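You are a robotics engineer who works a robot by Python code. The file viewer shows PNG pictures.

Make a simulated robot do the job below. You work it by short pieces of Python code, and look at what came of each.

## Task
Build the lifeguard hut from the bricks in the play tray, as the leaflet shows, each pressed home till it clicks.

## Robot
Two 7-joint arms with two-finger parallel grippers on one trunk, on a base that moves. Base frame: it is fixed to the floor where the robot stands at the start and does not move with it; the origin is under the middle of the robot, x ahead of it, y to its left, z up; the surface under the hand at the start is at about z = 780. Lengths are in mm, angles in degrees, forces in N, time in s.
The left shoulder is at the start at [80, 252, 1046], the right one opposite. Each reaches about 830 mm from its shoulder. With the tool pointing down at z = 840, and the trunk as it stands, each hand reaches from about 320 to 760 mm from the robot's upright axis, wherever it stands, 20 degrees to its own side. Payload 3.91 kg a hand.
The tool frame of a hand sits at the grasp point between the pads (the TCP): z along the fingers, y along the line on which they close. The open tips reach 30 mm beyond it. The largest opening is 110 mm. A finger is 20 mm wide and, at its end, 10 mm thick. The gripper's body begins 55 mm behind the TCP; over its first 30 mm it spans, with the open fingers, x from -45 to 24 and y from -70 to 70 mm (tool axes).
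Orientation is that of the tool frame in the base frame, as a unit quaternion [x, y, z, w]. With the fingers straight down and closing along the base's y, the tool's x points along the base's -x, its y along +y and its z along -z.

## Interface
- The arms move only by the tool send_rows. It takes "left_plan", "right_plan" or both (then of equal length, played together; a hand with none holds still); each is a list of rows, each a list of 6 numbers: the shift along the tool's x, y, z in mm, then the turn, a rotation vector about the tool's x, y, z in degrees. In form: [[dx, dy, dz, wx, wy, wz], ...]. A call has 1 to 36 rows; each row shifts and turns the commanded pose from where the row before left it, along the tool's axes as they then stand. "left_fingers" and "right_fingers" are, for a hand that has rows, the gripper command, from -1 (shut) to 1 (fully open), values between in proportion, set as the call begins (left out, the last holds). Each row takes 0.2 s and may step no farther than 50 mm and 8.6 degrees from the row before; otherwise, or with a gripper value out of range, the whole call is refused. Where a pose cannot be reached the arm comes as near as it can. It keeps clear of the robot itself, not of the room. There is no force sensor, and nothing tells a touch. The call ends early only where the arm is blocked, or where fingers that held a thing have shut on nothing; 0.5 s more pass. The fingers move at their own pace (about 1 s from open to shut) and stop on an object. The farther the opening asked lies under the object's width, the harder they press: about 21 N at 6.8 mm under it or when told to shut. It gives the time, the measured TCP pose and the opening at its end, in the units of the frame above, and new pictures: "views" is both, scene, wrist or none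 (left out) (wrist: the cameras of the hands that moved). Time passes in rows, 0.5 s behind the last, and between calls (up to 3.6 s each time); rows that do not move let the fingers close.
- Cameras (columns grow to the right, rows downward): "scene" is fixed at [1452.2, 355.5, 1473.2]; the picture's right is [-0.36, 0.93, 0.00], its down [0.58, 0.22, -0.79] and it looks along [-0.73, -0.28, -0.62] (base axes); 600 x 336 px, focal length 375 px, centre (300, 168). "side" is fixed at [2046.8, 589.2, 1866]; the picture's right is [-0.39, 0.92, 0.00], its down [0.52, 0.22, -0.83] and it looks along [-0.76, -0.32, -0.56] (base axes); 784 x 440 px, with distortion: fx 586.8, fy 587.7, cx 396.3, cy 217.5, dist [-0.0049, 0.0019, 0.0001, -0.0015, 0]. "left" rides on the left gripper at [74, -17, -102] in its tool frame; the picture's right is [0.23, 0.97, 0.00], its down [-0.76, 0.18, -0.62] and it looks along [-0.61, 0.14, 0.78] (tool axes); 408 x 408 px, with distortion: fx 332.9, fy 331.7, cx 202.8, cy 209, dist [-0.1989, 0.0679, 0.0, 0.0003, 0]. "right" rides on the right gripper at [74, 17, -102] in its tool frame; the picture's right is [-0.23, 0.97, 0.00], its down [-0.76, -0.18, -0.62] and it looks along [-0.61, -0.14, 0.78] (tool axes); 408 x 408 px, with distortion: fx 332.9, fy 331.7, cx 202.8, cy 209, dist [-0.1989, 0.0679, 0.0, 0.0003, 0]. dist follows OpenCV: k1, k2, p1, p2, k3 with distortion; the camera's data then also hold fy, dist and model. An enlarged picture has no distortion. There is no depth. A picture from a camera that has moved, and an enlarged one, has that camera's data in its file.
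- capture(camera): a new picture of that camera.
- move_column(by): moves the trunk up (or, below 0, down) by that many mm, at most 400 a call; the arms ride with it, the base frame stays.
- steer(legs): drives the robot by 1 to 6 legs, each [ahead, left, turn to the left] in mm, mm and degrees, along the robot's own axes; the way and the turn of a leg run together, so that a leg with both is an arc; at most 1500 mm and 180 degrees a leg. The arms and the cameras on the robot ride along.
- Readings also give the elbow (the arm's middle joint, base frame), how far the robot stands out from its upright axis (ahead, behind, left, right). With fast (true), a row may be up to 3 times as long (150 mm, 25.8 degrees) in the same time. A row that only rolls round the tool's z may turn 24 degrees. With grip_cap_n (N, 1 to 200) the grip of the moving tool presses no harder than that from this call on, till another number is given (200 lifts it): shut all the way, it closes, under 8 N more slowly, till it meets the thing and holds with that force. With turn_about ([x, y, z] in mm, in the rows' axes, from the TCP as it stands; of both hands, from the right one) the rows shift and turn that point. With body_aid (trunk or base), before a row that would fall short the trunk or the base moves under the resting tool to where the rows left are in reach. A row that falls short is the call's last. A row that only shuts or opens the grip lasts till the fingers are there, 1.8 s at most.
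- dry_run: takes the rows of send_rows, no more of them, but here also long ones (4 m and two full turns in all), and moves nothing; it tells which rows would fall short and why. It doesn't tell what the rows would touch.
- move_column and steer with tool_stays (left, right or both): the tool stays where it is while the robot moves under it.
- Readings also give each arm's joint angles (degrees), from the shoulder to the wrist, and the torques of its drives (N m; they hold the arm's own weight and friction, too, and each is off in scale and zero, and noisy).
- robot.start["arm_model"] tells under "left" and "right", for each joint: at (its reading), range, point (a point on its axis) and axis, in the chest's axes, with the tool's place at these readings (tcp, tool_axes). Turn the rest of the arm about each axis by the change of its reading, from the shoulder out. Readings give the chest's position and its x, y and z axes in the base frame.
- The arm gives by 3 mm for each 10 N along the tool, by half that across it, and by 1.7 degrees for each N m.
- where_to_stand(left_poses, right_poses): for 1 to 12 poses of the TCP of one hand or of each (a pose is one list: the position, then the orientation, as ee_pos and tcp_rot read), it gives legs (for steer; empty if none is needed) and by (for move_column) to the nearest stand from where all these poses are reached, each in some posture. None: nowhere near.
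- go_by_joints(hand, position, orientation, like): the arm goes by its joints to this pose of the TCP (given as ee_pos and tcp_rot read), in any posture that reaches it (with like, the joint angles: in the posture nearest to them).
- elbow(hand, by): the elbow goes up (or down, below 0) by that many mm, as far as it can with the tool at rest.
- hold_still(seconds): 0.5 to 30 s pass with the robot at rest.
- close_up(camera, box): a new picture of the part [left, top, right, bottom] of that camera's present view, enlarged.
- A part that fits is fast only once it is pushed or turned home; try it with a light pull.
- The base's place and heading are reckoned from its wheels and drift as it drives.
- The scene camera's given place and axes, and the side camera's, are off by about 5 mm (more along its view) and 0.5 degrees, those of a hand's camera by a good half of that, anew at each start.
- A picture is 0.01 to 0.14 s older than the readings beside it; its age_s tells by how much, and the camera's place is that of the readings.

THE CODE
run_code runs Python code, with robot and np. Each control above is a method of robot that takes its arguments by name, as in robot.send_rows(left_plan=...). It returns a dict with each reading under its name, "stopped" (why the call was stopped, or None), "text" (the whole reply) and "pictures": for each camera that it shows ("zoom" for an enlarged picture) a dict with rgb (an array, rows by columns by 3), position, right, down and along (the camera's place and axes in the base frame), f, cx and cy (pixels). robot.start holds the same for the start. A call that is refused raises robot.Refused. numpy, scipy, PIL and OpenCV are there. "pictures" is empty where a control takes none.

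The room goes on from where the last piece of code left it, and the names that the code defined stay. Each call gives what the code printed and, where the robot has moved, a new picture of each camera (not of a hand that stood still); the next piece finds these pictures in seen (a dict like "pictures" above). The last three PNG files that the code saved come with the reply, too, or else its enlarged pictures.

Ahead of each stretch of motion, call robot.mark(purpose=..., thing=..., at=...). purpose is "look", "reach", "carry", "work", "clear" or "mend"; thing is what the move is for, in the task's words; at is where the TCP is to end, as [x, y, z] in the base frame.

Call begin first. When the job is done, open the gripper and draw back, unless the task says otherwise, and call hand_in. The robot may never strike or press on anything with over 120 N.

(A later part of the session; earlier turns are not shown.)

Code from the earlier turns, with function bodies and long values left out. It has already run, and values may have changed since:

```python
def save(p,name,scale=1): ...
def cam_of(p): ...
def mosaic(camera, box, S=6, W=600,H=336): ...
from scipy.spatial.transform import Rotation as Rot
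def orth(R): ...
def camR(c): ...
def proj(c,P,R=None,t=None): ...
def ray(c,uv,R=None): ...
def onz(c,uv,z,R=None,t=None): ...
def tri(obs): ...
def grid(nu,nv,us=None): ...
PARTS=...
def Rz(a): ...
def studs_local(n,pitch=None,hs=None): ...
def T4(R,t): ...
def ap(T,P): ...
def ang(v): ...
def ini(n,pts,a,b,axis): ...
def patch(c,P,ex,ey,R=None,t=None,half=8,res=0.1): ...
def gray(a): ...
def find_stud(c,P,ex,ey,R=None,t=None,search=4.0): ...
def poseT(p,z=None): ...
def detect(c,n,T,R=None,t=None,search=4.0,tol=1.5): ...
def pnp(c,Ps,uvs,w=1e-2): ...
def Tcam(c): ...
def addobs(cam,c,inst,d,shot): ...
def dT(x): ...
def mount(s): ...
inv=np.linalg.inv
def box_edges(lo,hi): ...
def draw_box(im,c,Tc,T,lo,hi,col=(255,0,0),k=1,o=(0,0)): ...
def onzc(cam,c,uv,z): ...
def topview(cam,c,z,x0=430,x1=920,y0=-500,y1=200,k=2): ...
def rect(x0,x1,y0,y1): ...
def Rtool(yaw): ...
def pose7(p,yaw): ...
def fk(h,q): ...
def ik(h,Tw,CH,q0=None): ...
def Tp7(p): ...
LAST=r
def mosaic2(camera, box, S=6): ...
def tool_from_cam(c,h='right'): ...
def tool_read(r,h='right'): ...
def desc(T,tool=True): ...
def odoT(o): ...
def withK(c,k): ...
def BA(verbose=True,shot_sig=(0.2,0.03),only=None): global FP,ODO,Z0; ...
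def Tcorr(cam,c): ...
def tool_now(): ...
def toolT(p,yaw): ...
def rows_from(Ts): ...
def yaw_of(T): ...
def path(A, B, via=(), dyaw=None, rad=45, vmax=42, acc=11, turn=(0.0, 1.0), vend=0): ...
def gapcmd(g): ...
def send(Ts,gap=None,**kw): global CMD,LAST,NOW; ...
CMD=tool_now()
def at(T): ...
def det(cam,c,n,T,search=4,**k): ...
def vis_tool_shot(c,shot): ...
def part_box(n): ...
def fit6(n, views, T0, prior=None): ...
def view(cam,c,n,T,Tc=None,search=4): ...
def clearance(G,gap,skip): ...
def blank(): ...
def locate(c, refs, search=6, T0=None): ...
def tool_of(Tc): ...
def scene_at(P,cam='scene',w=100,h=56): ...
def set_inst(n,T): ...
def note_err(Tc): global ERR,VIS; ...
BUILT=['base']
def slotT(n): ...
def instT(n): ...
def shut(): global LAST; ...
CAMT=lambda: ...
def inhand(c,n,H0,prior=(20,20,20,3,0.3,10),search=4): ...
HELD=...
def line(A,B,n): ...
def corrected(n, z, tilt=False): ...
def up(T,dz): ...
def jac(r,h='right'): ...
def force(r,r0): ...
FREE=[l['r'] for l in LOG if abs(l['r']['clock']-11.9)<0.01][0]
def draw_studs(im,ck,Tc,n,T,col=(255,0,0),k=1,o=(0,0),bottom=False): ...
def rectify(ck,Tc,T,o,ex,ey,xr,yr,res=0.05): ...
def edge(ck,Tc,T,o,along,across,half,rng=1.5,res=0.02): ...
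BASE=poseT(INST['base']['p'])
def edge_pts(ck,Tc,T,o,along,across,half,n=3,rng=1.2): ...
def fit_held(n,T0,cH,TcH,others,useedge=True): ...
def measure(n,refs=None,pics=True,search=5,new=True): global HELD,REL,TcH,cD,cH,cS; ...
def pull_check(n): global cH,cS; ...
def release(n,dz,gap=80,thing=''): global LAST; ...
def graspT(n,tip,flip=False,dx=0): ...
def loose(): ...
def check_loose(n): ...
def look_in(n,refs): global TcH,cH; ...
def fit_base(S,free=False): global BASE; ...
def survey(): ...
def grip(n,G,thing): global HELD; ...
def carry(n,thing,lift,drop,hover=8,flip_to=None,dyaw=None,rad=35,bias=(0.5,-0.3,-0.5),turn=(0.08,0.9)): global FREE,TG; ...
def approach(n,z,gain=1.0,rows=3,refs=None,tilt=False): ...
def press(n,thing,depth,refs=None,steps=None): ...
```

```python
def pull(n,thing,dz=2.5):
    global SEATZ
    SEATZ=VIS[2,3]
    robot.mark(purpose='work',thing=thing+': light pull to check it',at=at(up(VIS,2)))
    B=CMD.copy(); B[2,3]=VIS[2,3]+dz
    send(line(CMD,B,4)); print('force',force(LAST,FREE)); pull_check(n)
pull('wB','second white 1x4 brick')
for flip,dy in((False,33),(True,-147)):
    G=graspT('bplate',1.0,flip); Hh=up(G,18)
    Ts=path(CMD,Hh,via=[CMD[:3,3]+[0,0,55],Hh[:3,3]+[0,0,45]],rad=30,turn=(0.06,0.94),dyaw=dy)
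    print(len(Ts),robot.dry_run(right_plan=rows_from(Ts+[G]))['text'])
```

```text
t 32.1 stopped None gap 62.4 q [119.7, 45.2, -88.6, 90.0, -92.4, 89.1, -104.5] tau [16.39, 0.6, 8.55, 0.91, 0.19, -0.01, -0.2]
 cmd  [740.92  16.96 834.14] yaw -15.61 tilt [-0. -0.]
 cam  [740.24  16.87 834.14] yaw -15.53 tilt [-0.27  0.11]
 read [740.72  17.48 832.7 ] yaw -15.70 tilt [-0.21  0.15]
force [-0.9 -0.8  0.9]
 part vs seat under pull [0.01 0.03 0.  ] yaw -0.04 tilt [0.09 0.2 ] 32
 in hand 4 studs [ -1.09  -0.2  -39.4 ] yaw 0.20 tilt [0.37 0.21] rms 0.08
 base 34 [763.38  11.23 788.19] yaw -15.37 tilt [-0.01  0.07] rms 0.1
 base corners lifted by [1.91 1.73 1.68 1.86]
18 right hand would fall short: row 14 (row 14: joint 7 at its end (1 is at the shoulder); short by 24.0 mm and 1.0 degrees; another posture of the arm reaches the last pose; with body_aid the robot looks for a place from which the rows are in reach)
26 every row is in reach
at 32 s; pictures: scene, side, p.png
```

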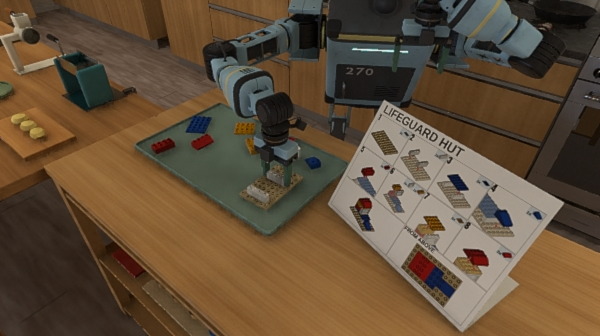

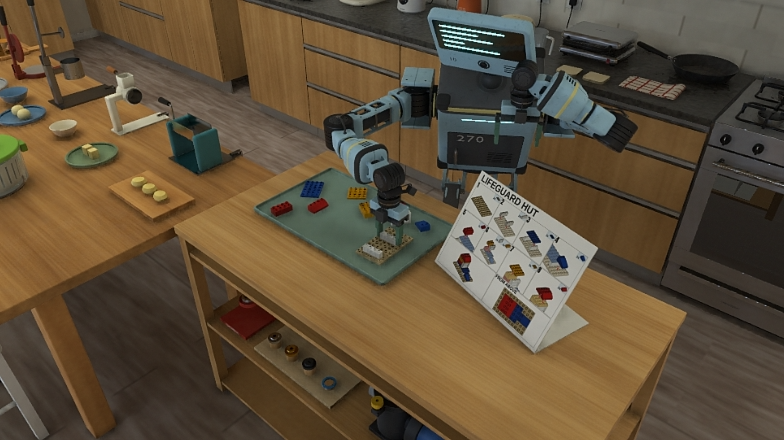

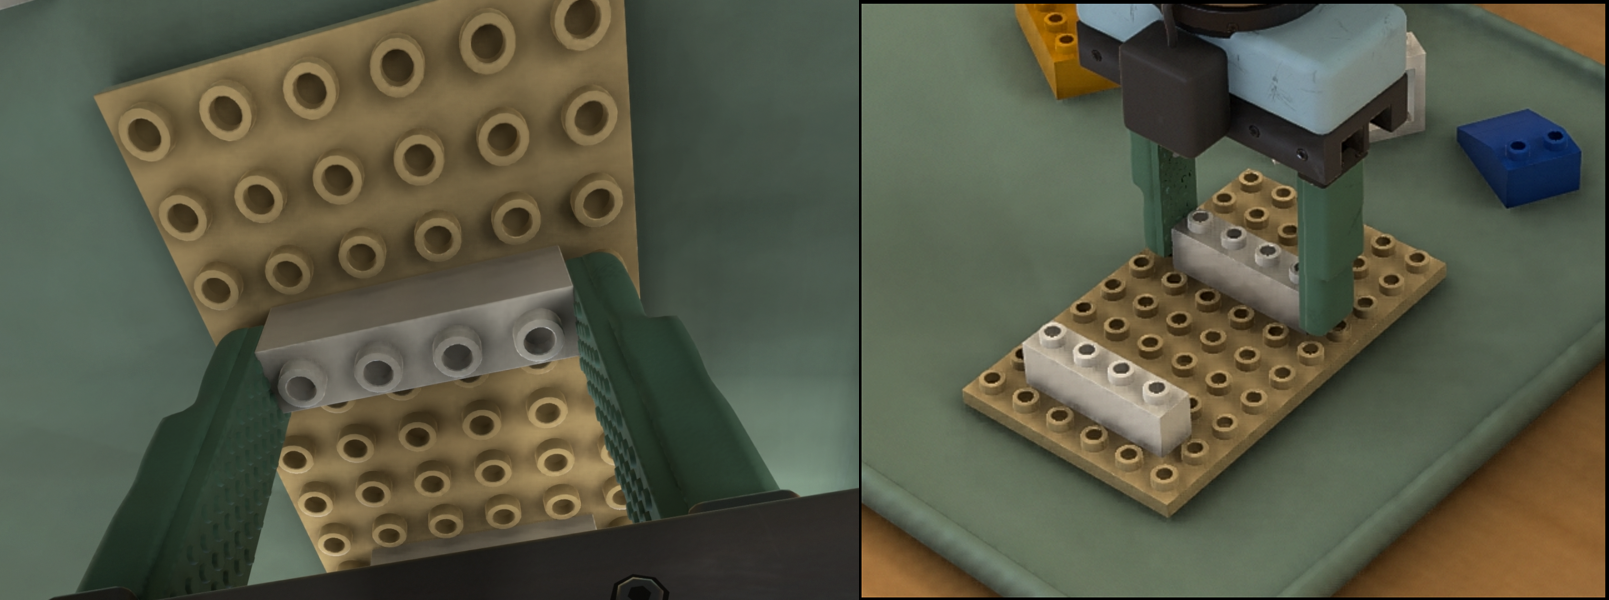

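```python
release('wB',-2.3,thing='second white 1x4 brick')
G=graspT('bplate',1.0,True); Hh=up(G,17)
robot.mark(purpose='reach',thing='blue 4x6 plate',at=at(G))
r=send(path(CMD,Hh,via=[CMD[:3,3]+[0,0,55],Hh[:3,3]+[0,0,45]],rad=30,turn=(0.06,0.95),dyaw=-147))
look_in('bplate',['bplate','rsA','yplate','red'])
```

```text
t 32.5 stopped None gap 62.4 q [119.6, 45.2, -88.7, 90.0, -92.5, 89.0, -104.5] tau [15.64, -0.14, 8.52, 0.42, 0.09, -0.16, -0.27]
 cmd  [740.92  16.96 831.84] yaw -15.61 tilt [-0. -0.]
 cam  [739.76  17.4  830.8 ] yaw -15.59 tilt [-0.16  0.09]
 read [740.22  16.78 831.8 ] yaw -15.70 tilt [-0.21  0.15]
gap 79.7 None
t 38.5 stopped None gap 79.7 q [123.5, 108.6, -94.8, 113.2, -91.6, 86.2, 2.5] tau [2.09, 0.29, 7.92, 0.88, 0.07, -0.15, -0.18]
 cmd  [ 566.84 -350.18  834.4 ] yaw -162.61 tilt [-0. -0.]
 cam  [ 565.55 -349.46  833.98] yaw -162.66 tilt [0.12 0.22]
 read [ 565.33 -349.42  834.  ] yaw -162.92 tilt [0.1  0.13]
 scene sees bplate 23 [0.   0.06]
 refs {'bplate': (24, 0.13)}
 vis  [ 567.92 -350.4   834.04] yaw -162.69 tilt [0.22 0.17] err [ 1.08 -0.21 -0.36]
 part in tool [  0.89  -0.31 -47.64] yaw -179.92 tilt [0.26 0.09]
at 39 s; pictures: scene, right, side, p.png
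```

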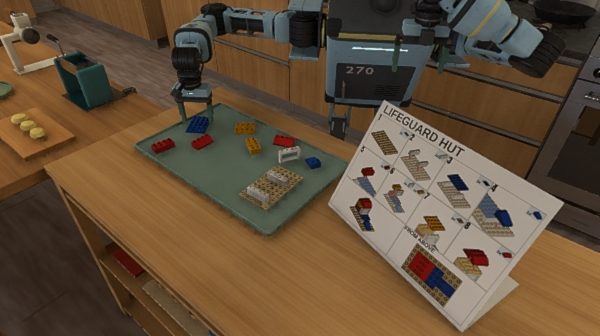

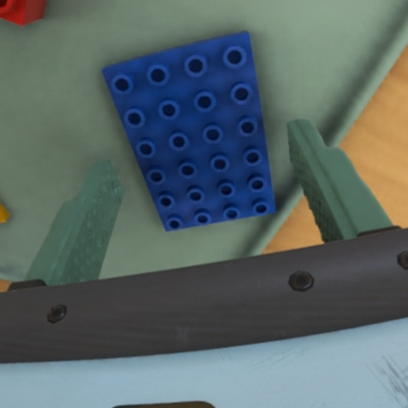

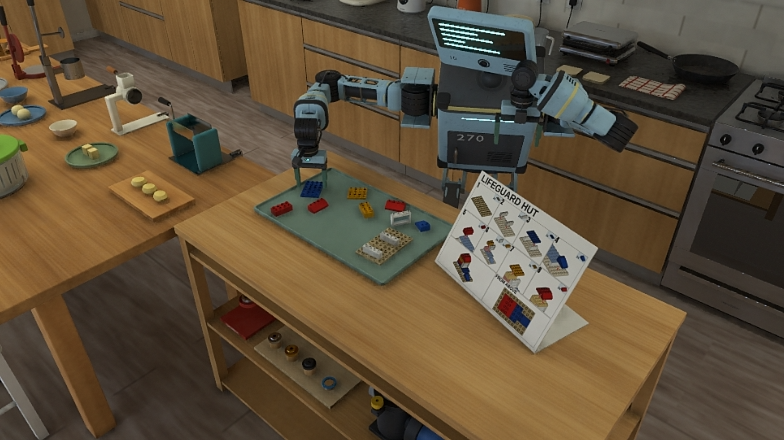

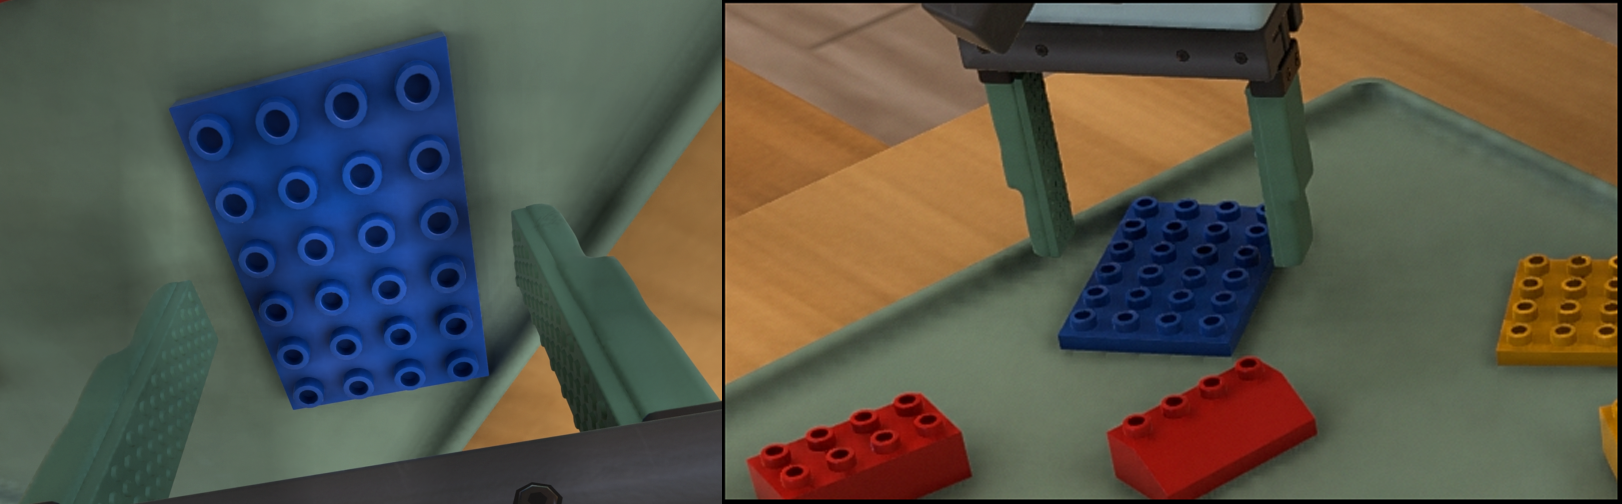

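```python
S=survey()
g=grip('bplate',G,'blue 4x6 plate')
if 58<g<66:
    carry('bplate','blue 4x6 plate',58,32,rad=28,hover=7.5,bias=(0.5,0,-0.5)); measure('bplate')
```

```text
base 40 [762.98  10.78 786.4 ] yaw -15.44 tilt [0. 0.] rms 0.07
  built wA 4 [0.06 0.03]
  built wB 4 [0.06 0.06]
t 39.4 stopped None gap 79.7 q [122.1, 108.3, -96.5, 113.1, -92.6, 83.2, 2.8] tau [1.32, 0.56, 7.35, 0.65, 0.15, -0.2, -0.25]
 cmd  [ 565.97 -350.01  817.69] yaw -162.61 tilt [-0. -0.]
 cam  [ 562.77 -349.66  818.87] yaw -162.70 tilt [-0.03  0.2 ]
 read [ 564.03 -349.42  817.4 ] yaw -162.92 tilt [-0.02  0.11]
t 40.5 gap 62.9 None
 in hand 24 studs [  0.49  -0.15 -32.23] yaw -179.83 tilt [0.09 0.04] rms 0.21
target [778.84   6.19 844.22] yaw 164.39 tilt [0.09 0.01]
18 every row is in reach
t 44.3 stopped None gap 62.9 q [121.8, 42.5, -88.4, 79.8, -91.1, 90.6, 68.3] tau [16.88, -0.22, 8.07, 0.43, 0.1, -0.09, -0.19]
 cmd  [778.34   6.19 852.22] yaw 164.39 tilt [0. 0.]
 cam  [779.24   8.09 851.24] yaw 164.20 tilt [-0.01  0.21]
 read [777.56   6.09 850.1 ] yaw 164.19 tilt [-0.11  0.02]
 base 19 [762.98  10.81 786.4 ] yaw -15.44 tilt [0. 0.] rms 0.1
 refs {'base': (13, 0.18)}
 vis  [780.75   5.75 850.71] yaw 164.19 tilt [-0.08  0.24] err [ 2.41 -0.43 -1.52]
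 in hand 24 studs [  0.46  -0.2  -32.24] yaw -179.85 tilt [0.04 0.04] rms 0.2
 PART vs SEAT [ 2.2  -0.09  6.99] yaw -0.24 tilt [-0.16  0.01] hand 24, others [18, 18], edge 0, scale -0.30, chi 1.45
 held [  0.16  -0.14 -31.72] yaw -179.88 tilt [0.02 0.2 ]
at 44 s; pictures: scene, right, side, p.png
```

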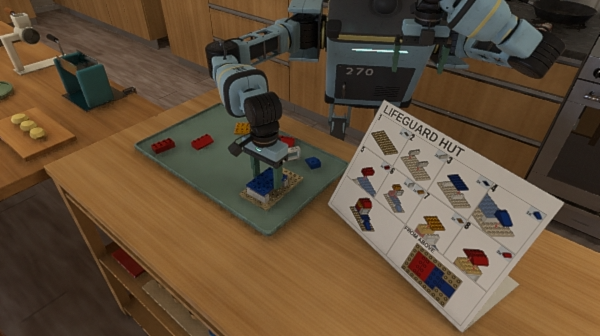

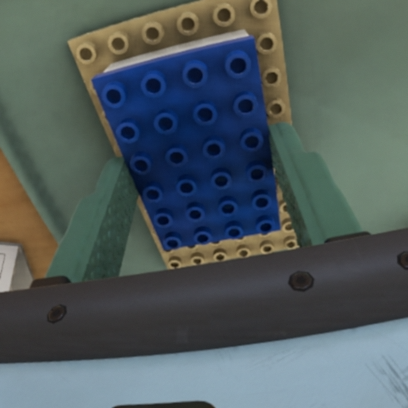

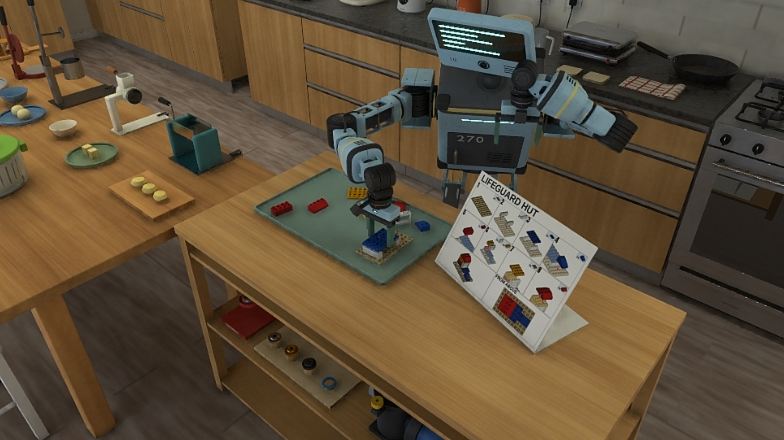

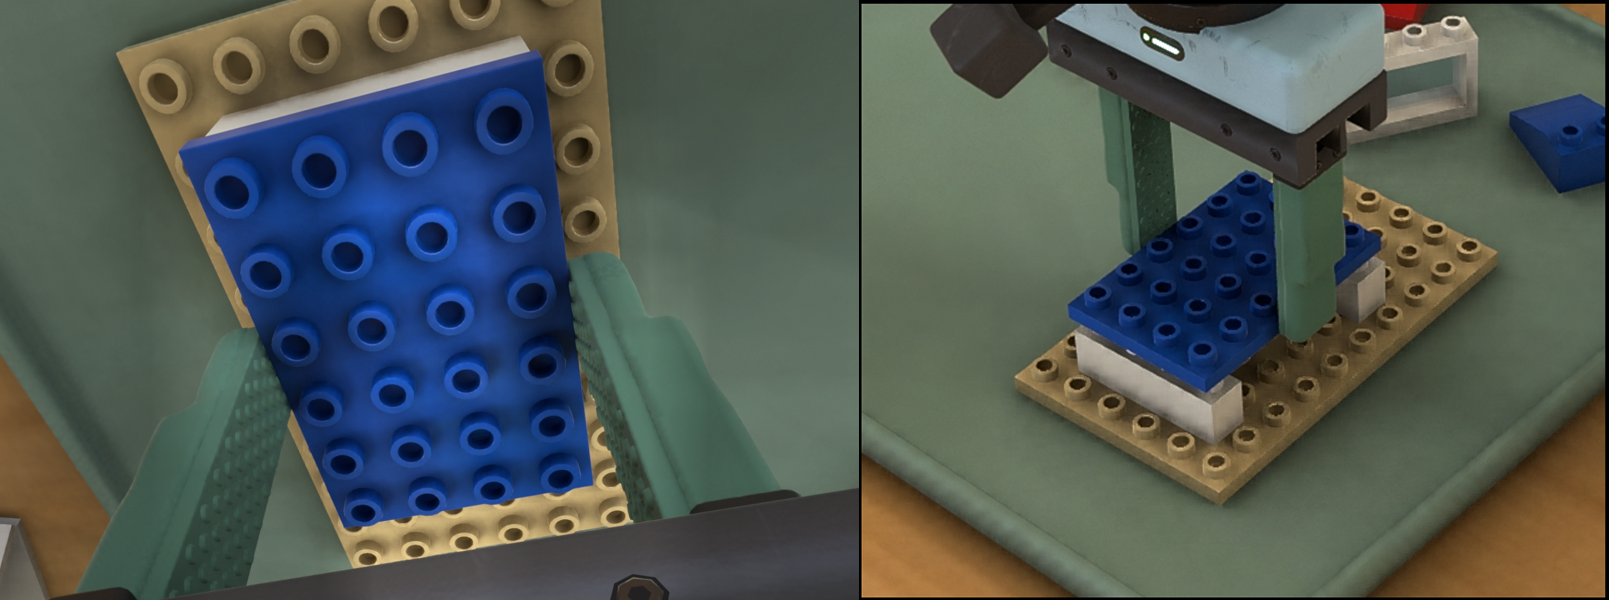

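```python
approach('bplate',5.2,0.7,rows=3)
```

```text
t 45.2 stopped None gap 62.9 q [121.7, 42.7, -88.4, 80.2, -91.2, 90.4, 68.0] tau [16.67, 0.37, 8.14, 0.85, 0.09, -0.12, -0.21]
 cmd  [776.87   6.65 850.43] yaw 164.63 tilt [-0. -0.]
 cam  [776.45   6.24 849.32] yaw 164.64 tilt [-0.05  0.05]
 read [777.46   6.39 849.4 ] yaw 164.64 tilt [-0.1   0.13]
force [-1.3 -0.9  0.4]
 base 19 [762.97  10.81 786.4 ] yaw -15.45 tilt [0. 0.] rms 0.11
 refs {'base': (13, 0.22), 'wA': (1, 16.62)}
 vis  [779.68   5.38 849.35] yaw 164.71 tilt [-0.03  0.17] err [ 2.8  -1.27 -1.09]
 in hand 24 studs [  0.46  -0.2  -32.24] yaw -179.85 tilt [0.04 0.04] rms 0.2
 PART vs SEAT [ 1.27 -0.68  5.56] yaw 0.26 tilt [-0.08 -0.03] hand 24, others [17, 18], edge 0, scale -0.26, chi 1.12
 held [  0.19  -0.14 -31.79] yaw -179.89 tilt [0.01 0.19]
at 45 s; pictures: scene, side, p.png
```

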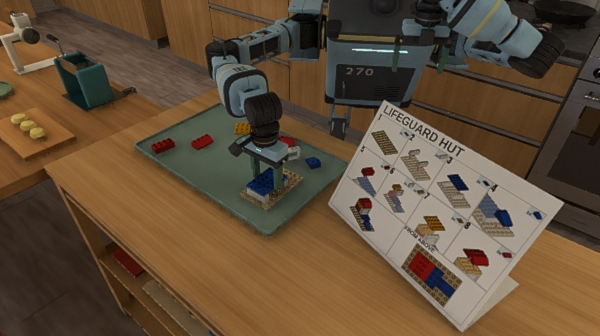

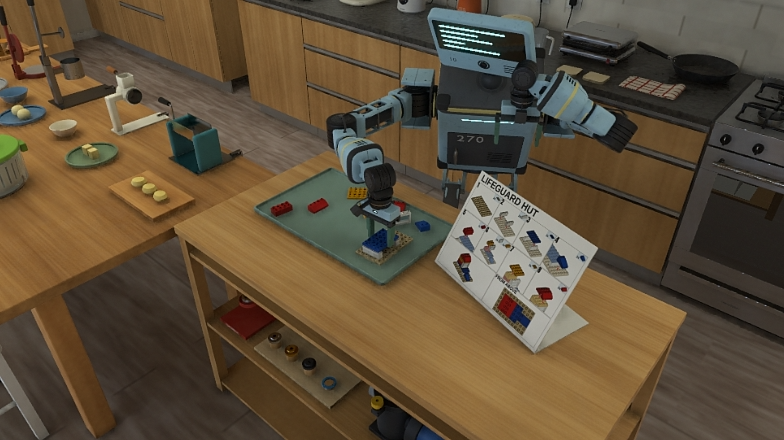

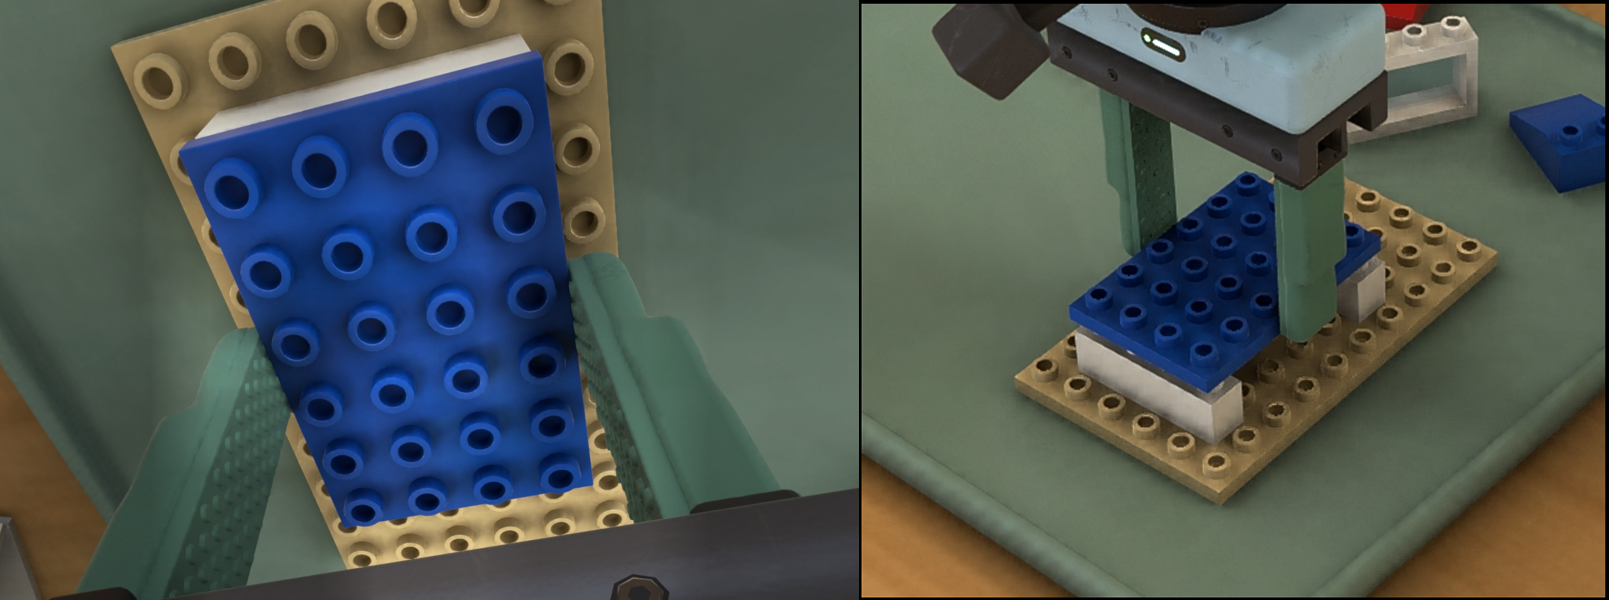

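```python
def approach(n,z,gain=1.0,rows=2,refs=None,tilt=False,ygain=0.75,zmid=None):
    B=corrected(n,z,tilt); B[:2,3]=CMD[:2,3]+gain*(B[:2,3]-CMD[:2,3])
    B[:3,:3]=Rot.from_rotvec(ygain*Rot.from_matrix(B[:3,:3]@CMD[:3,:3].T).as_rotvec()).as_matrix()@CMD[:3,:3]
    Ts=line(CMD,B,rows) if zmid is None else line(CMD,up(B,zmid-z),rows)+[B]
    r=send(Ts); print('force',force(LAST,FREE)); measure(n,refs=refs)
approach('bplate',3.6,1.0,zmid=4.9,refs=['base'])
```

```text
t 46.1 stopped None gap 62.9 q [121.5, 42.7, -88.4, 80.7, -91.3, 90.3, 68.9] tau [15.47, -0.24, 7.48, 0.25, -0.04, -0.21, -0.2]
 cmd  [775.83   7.65 848.47] yaw 164.43 tilt [-0. -0.]
 cam  [775.41   8.04 848.44] yaw 164.13 tilt [-0.04 -0.03]
 read [775.37   7.9  847.8 ] yaw 164.19 tilt [0. 0.]
force [ 0.9  0.3 -2.8]
 base 19 [762.79  11.01 786.4 ] yaw -15.38 tilt [0. 0.] rms 0.13
 refs {'base': (12, 0.19)}
 vis  [778.1    7.06 848.22] yaw 164.18 tilt [-0.07  0.13] err [ 2.26 -0.59 -0.25]
 in hand 24 studs [  0.46  -0.2  -32.24] yaw -179.85 tilt [0.04 0.04] rms 0.2
 PART vs SEAT [-0.5   0.35  4.33] yaw -0.31 tilt [-0.08 -0.04] hand 24, others [17, 17], edge 0, scale -0.22, chi 1.02
 held [  0.25  -0.16 -31.89] yaw -179.87 tilt [-0.03  0.15]
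at 46 s; pictures: scene, side, p.png
```

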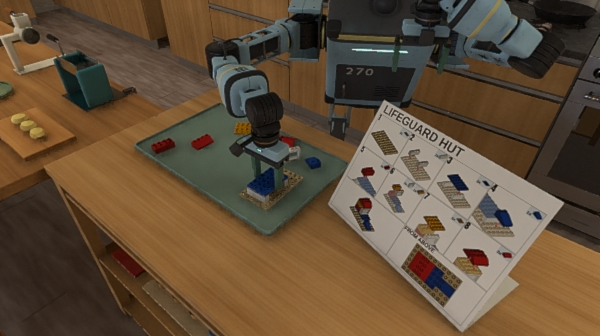

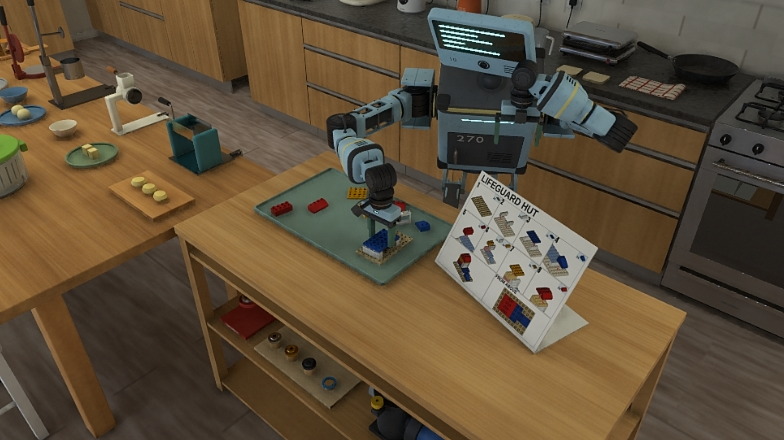

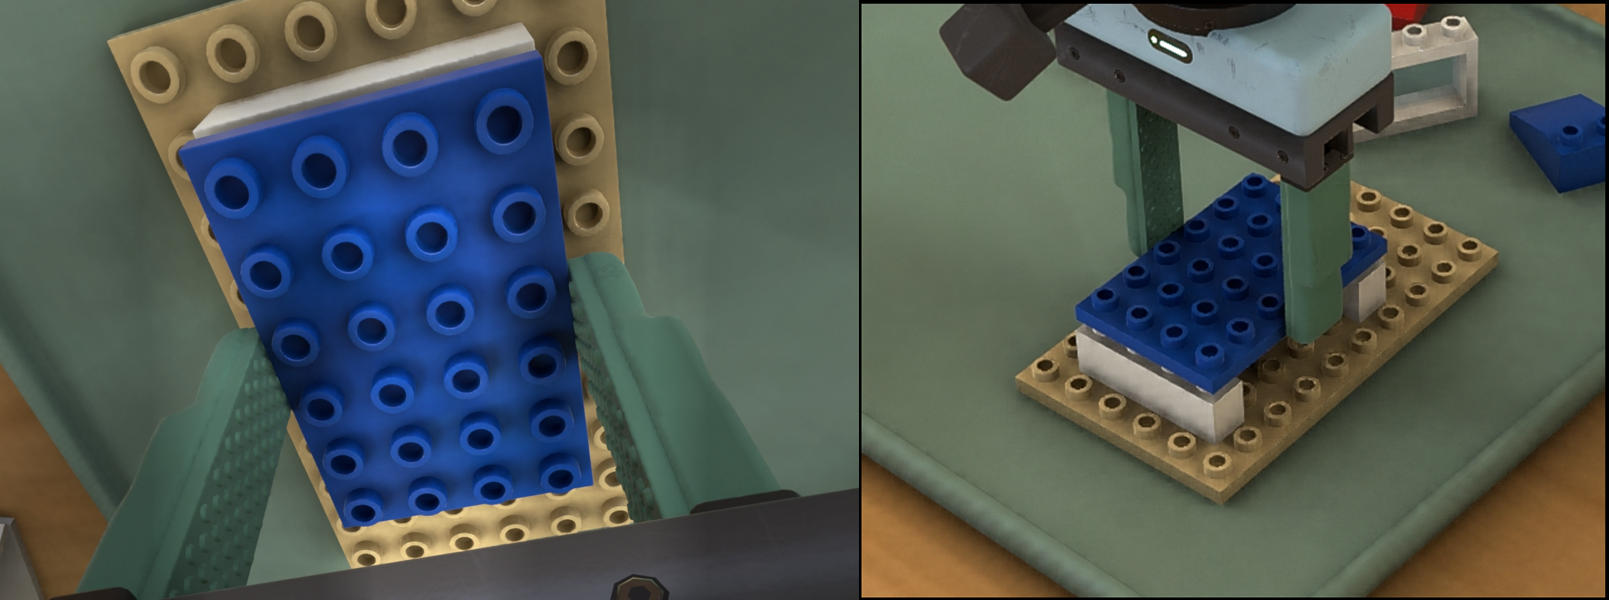

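```python
approach('bplate',4.2,0.9,rows=2,refs=['base'],ygain=0.7)
```

```text
t 46.7 stopped None gap 62.9 q [121.5, 42.8, -88.4, 80.6, -91.4, 90.3, 68.3] tau [16.05, 0.81, 7.97, 0.51, 0.1, -0.07, -0.24]
 cmd  [776.18   7.22 848.34] yaw 164.65 tilt [-0. -0.]
 cam  [776.26   8.15 848.66] yaw 164.61 tilt [-0.11  0.11]
 read [775.66   6.3  847.5 ] yaw 164.53 tilt [-0.11  0.02]
force [-0.9 -1.6 -0.6]
 base 18 [762.44  10.73 786.4 ] yaw -15.25 tilt [0. 0.] rms 0.1
 refs {'base': (6, 0.15)}
 vis  [778.26   6.39 847.52] yaw 164.58 tilt [-0.14 -0.01] err [ 2.08 -0.83 -0.82]
 in hand 24 studs [  0.46  -0.2  -32.24] yaw -179.85 tilt [0.04 0.04] rms 0.2
 PART vs SEAT [0.19 0.05 3.67] yaw -0.04 tilt [-0.17 -0.13] hand 24, others [18, 18], edge 0, scale -0.27, chi 0.85
 held [  0.24  -0.15 -31.85] yaw -179.86 tilt [0.04 0.09]
at 47 s; pictures: scene, side, p.png
```

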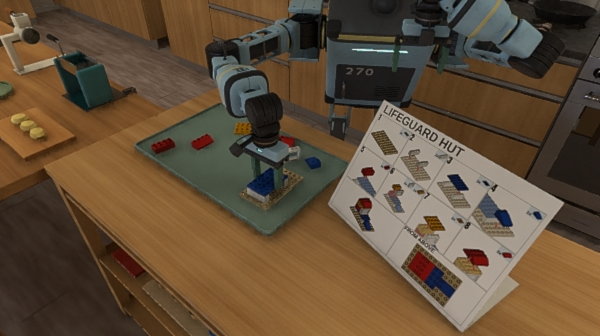

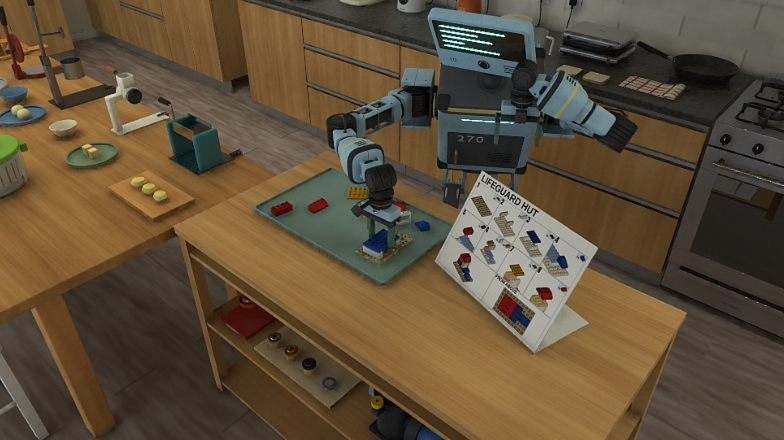

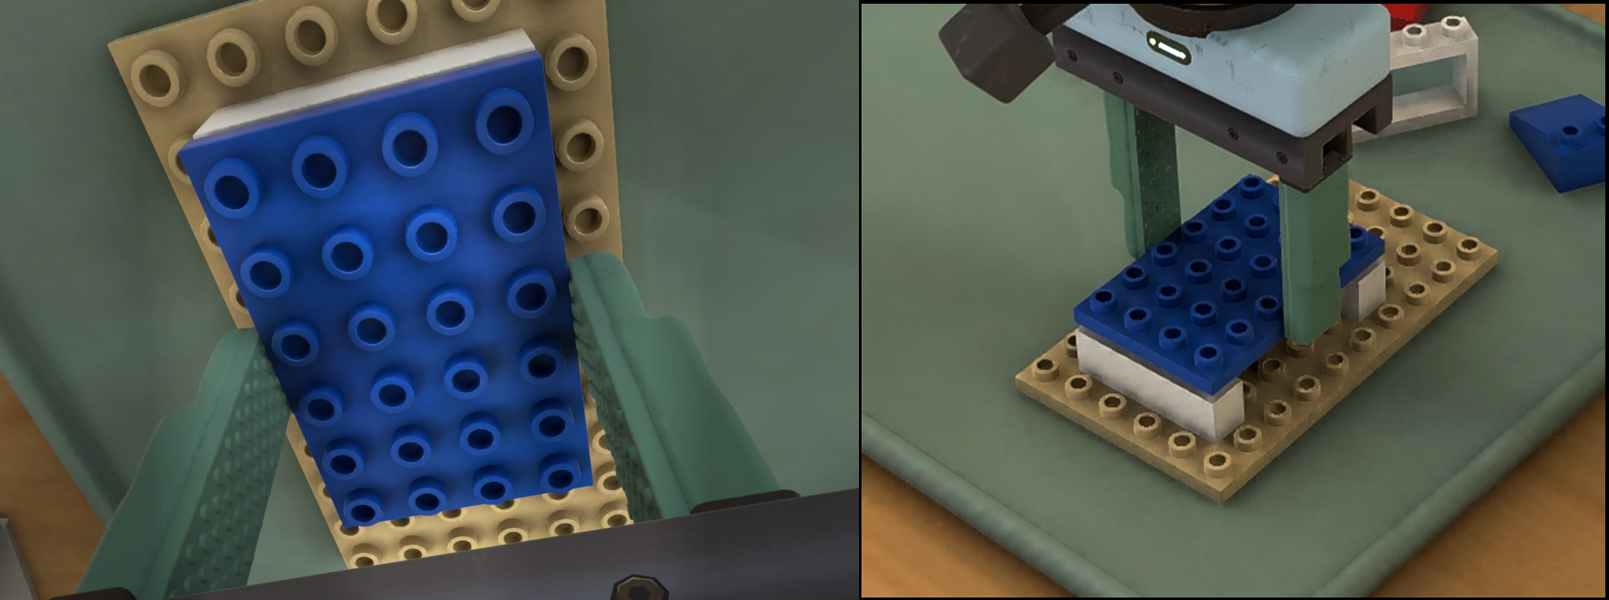

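```python
press('bplate','blue 4x6 plate',17,refs=['base'])
```

```text
t 48.3 stopped None gap 63.0 q [120.9, 42.7, -88.4, 80.3, -91.8, 89.7, 68.1] tau [6.94, -1.18, 2.03, 1.1, 0.04, -1.01, -0.1]
 cmd  [776.18   7.22 831.34] yaw 164.65 tilt [-0. -0.]
 cam  [775.18   6.02 843.63] yaw 164.72 tilt [-0.01 -0.06]
 read [776.47   6.79 842.7 ] yaw 164.64 tilt [-0.03 -0.23]
force [  0.8   2.4 -19.5]
 base 18 [762.48  10.67 786.4 ] yaw -15.20 tilt [0. 0.] rms 0.11
 refs {'base': (11, 0.17)}
 vis  [778.34   6.28 843.46] yaw 164.66 tilt [-0.01 -0.12] err [ 2.16 -0.94 12.12]
 in hand 24 studs [  0.51  -0.17 -31.67] yaw -179.87 tilt [ 0.06 -0.21] rms 0.2
 PART vs SEAT [0.22 0.06 0.16] yaw -0.02 tilt [-0.04 -0.01] hand 24, others [18, 18], edge 0, scale -0.21, chi 2.06
 held [  0.3   -0.13 -31.31] yaw -179.89 tilt [ 0.06 -0.11]
at 48 s; pictures: scene, right, side, p.png
```

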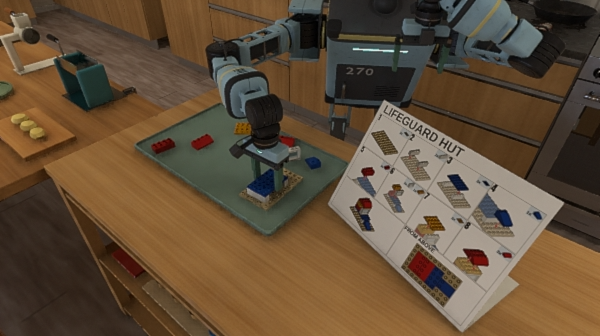

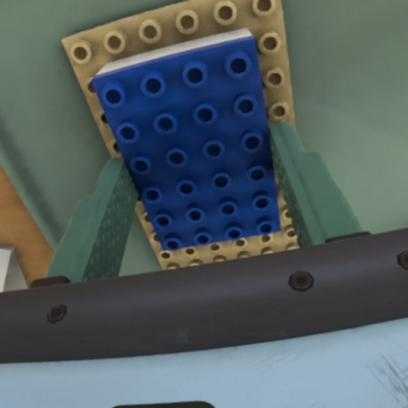

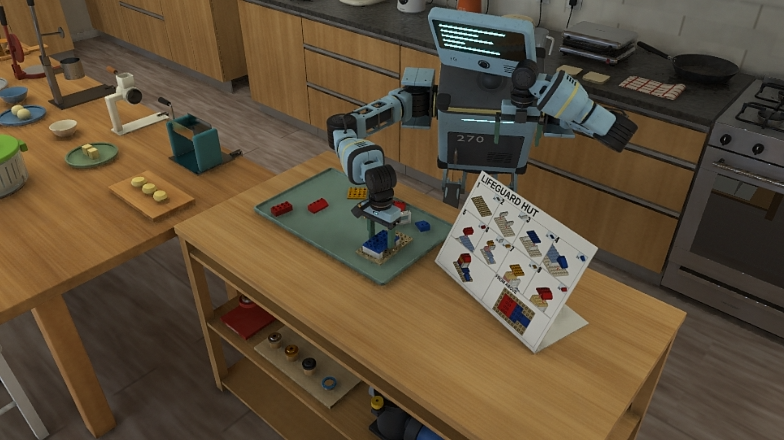

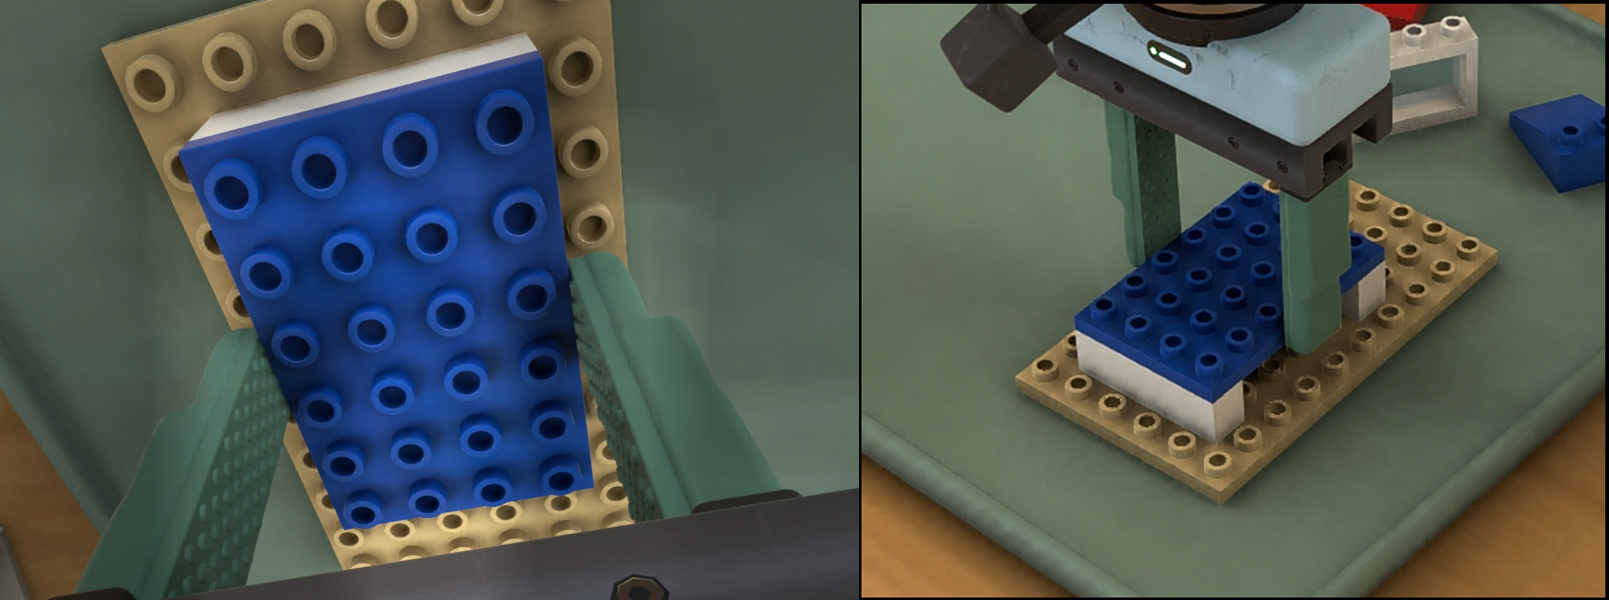

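```python
pull('bplate','blue 4x6 plate',3.0)
```

```text
t 49.5 stopped None gap 63.1 q [121.1, 42.9, -88.2, 80.9, -91.7, 90.2, 68.5] tau [17.86, 0.38, 8.67, 0.76, 0.21, -0.04, -0.24]
 cmd  [776.18   7.22 846.46] yaw 164.65 tilt [-0. -0.]
 cam  [775.07   7.23 844.97] yaw 164.52 tilt [-0.13  0.13]
 read [775.16   6.2  844.5 ] yaw 164.42 tilt [-0.11  0.02]
force [-1.5 -1.1  2.6]
 part vs seat under pull [-0.42  0.09 -4.55] yaw -0.10 tilt [0.23 2.56] 18
 in hand 24 studs [  0.52  -0.2  -31.6 ] yaw -179.87 tilt [ 0.06 -0.38] rms 0.2
 base 20 [761.85  11.06 789.05] yaw -15.17 tilt [-0.11  0.35] rms 0.1
 base corners lifted by [3.24 2.38 2.06 2.91]
at 50 s; pictures: scene, side, p.png
```

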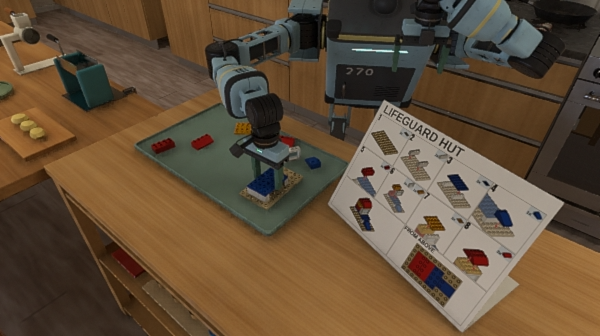

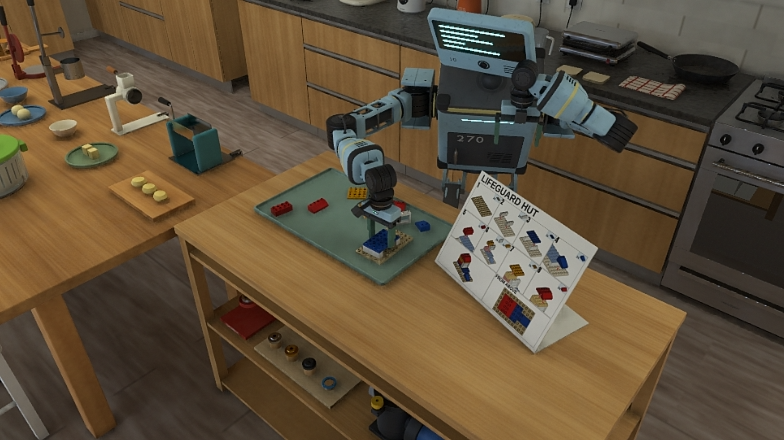

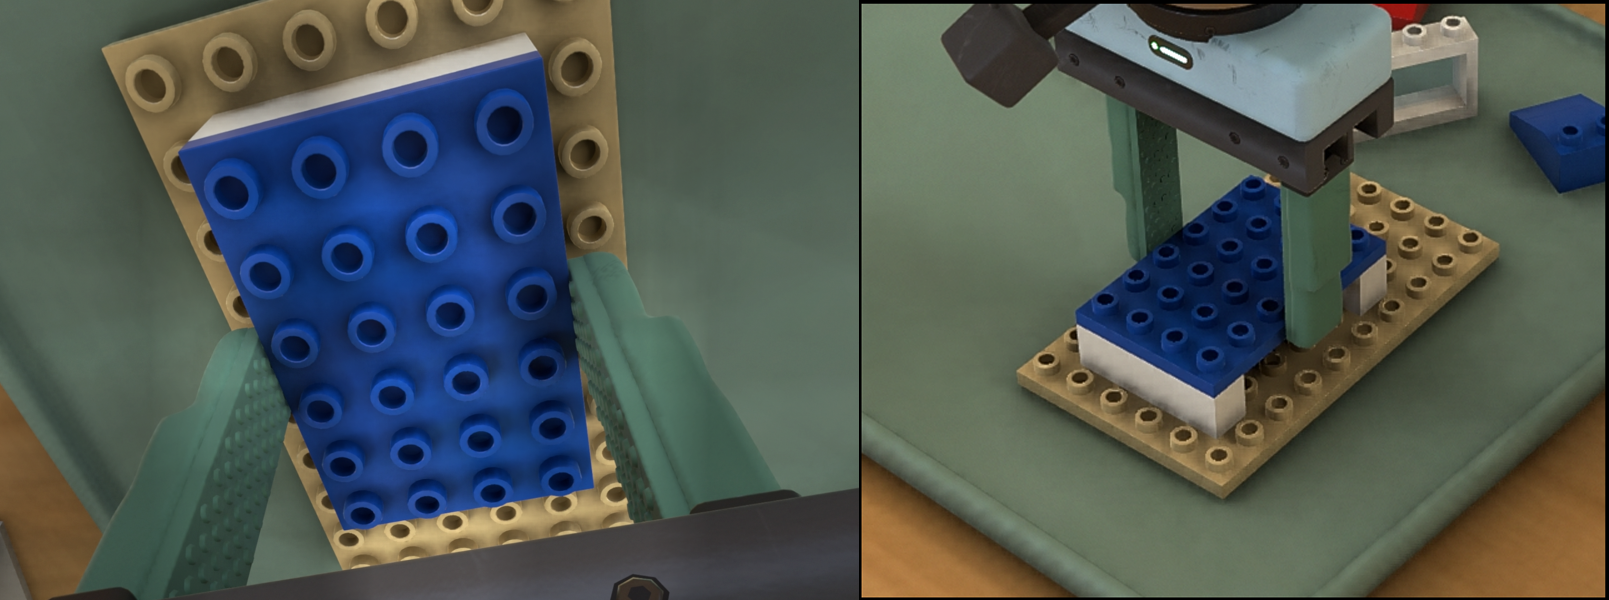

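```python
_detect=detect; CARRIED=None
def hidden(P,C,skip):
    for m in BUILT+([CARRIED] if CARRIED and CARRIED not in BUILT else []):
        if m==skip or m=='base': continue
        Ti=inv(BASE@slotT(m)); p=ap(Ti,P)[0]; c=ap(Ti,C)[0]; lo,hi=map(lambda v:np.array(v,float),part_box(m))
        if 'us' in PARTS[m]: hi[0]=lo[0]+20
        d=c-p; t0=(lo-p)/d; t1=(hi-p)/d
        if max(np.minimum(t0,t1).max(),0)<min(np.maximum(t0,t1).min(),1): return True
    return False
def detect(c,n,T,R=None,t=None,search=4.0,tol=1.5):
    out={}; C=np.array(c['position']) if t is None else t
    for k,P in enumerate(ap(T,studs_local(n))):
        if n in BUILT and hidden(P,C,n): continue
        d=find_stud(c,P,T[:3,0],T[:3,1],R,t,search)
        if d and 2.5<d['r']<3.2 and d['rms']<0.22: out[k]=d
    if len(out)>2:
        med=np.median([d['off'] for d in out.values()],axis=0)
        out={k:d for k,d in out.items() if np.linalg.norm(d['off']-med)<tol}
    return out
def reach(n,thing,G,above,lift,drop,dyaw=None,rad=25,turn=(0.1,0.92),gap=None,bias=(0,0,0)):
    Hh=up(G,above); Hh[:3,3]-=np.array(bias)
    Ts=path(CMD,Hh,via=[CMD[:3,3]+[0,0,lift],Hh[:3,3]+[0,0,drop]],rad=rad,turn=turn,dyaw=dyaw)
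    dr=robot.dry_run(right_plan=rows_from(Ts+[G]))['text']; print(len(Ts),dr); assert dr.startswith('every row')
    robot.mark(purpose='reach',thing=thing,at=at(G)); send(Ts,gap=gap)
release('bplate',-2.5,thing='blue 4x6 plate')
G=graspT('bslope',7.3,False,dx=-1); print(clearance(G,80,['bslope']))
reach('bslope','blue slope (the ramp)',G,24,42,36,turn=(0.08,0.92),bias=(1.5,0,-0.5))
look_in('bslope',['bslope','win','base'])
```

```text
t 50.1 stopped None gap 63.1 q [121.0, 42.9, -88.2, 80.9, -91.7, 90.0, 68.5] tau [16.81, -0.12, 8.41, 0.35, 0.13, -0.1, -0.25]
 cmd  [776.18   7.22 843.96] yaw 164.65 tilt [-0. -0.]
 cam  [774.8    7.39 844.3 ] yaw 164.66 tilt [-0.12  0.06]
 read [775.67   7.1  843.5 ] yaw 164.42 tilt [-0.11  0.02]
gap 79.8 None
{'base': 24.2}
14 every row is in reach
t 53.6 stopped None gap 79.8 q [121.0, 43.4, -89.0, 113.6, -92.0, 90.3, 40.5] tau [14.22, -0.39, 8.16, 0.74, 0.16, -0.12, -0.18]
 cmd  [621.82  80.11 848.2 ] yaw -135.18 tilt [-0. -0.]
 cam  [621.08  79.72 847.14] yaw -135.22 tilt [-0.09 -0.29]
 read [621.24  80.69 846.3 ] yaw -135.27 tilt [-0.17 -0.19]
 scene sees bslope 2 [ 0.02 -0.05]
 refs {'bslope': (2, 0.16), 'win': (1, 3.7), 'base': (3, 0.2)}
 vis  [622.64  79.28 847.45] yaw -134.83 tilt [ 0.88 -2.26] err [ 0.81 -0.83 -0.75]
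 part in tool [  2.29  -1.15 -61.  ] yaw -0.31 tilt [-0.98 -2.21]
at 54 s; pictures: scene, right, side, p.png
```

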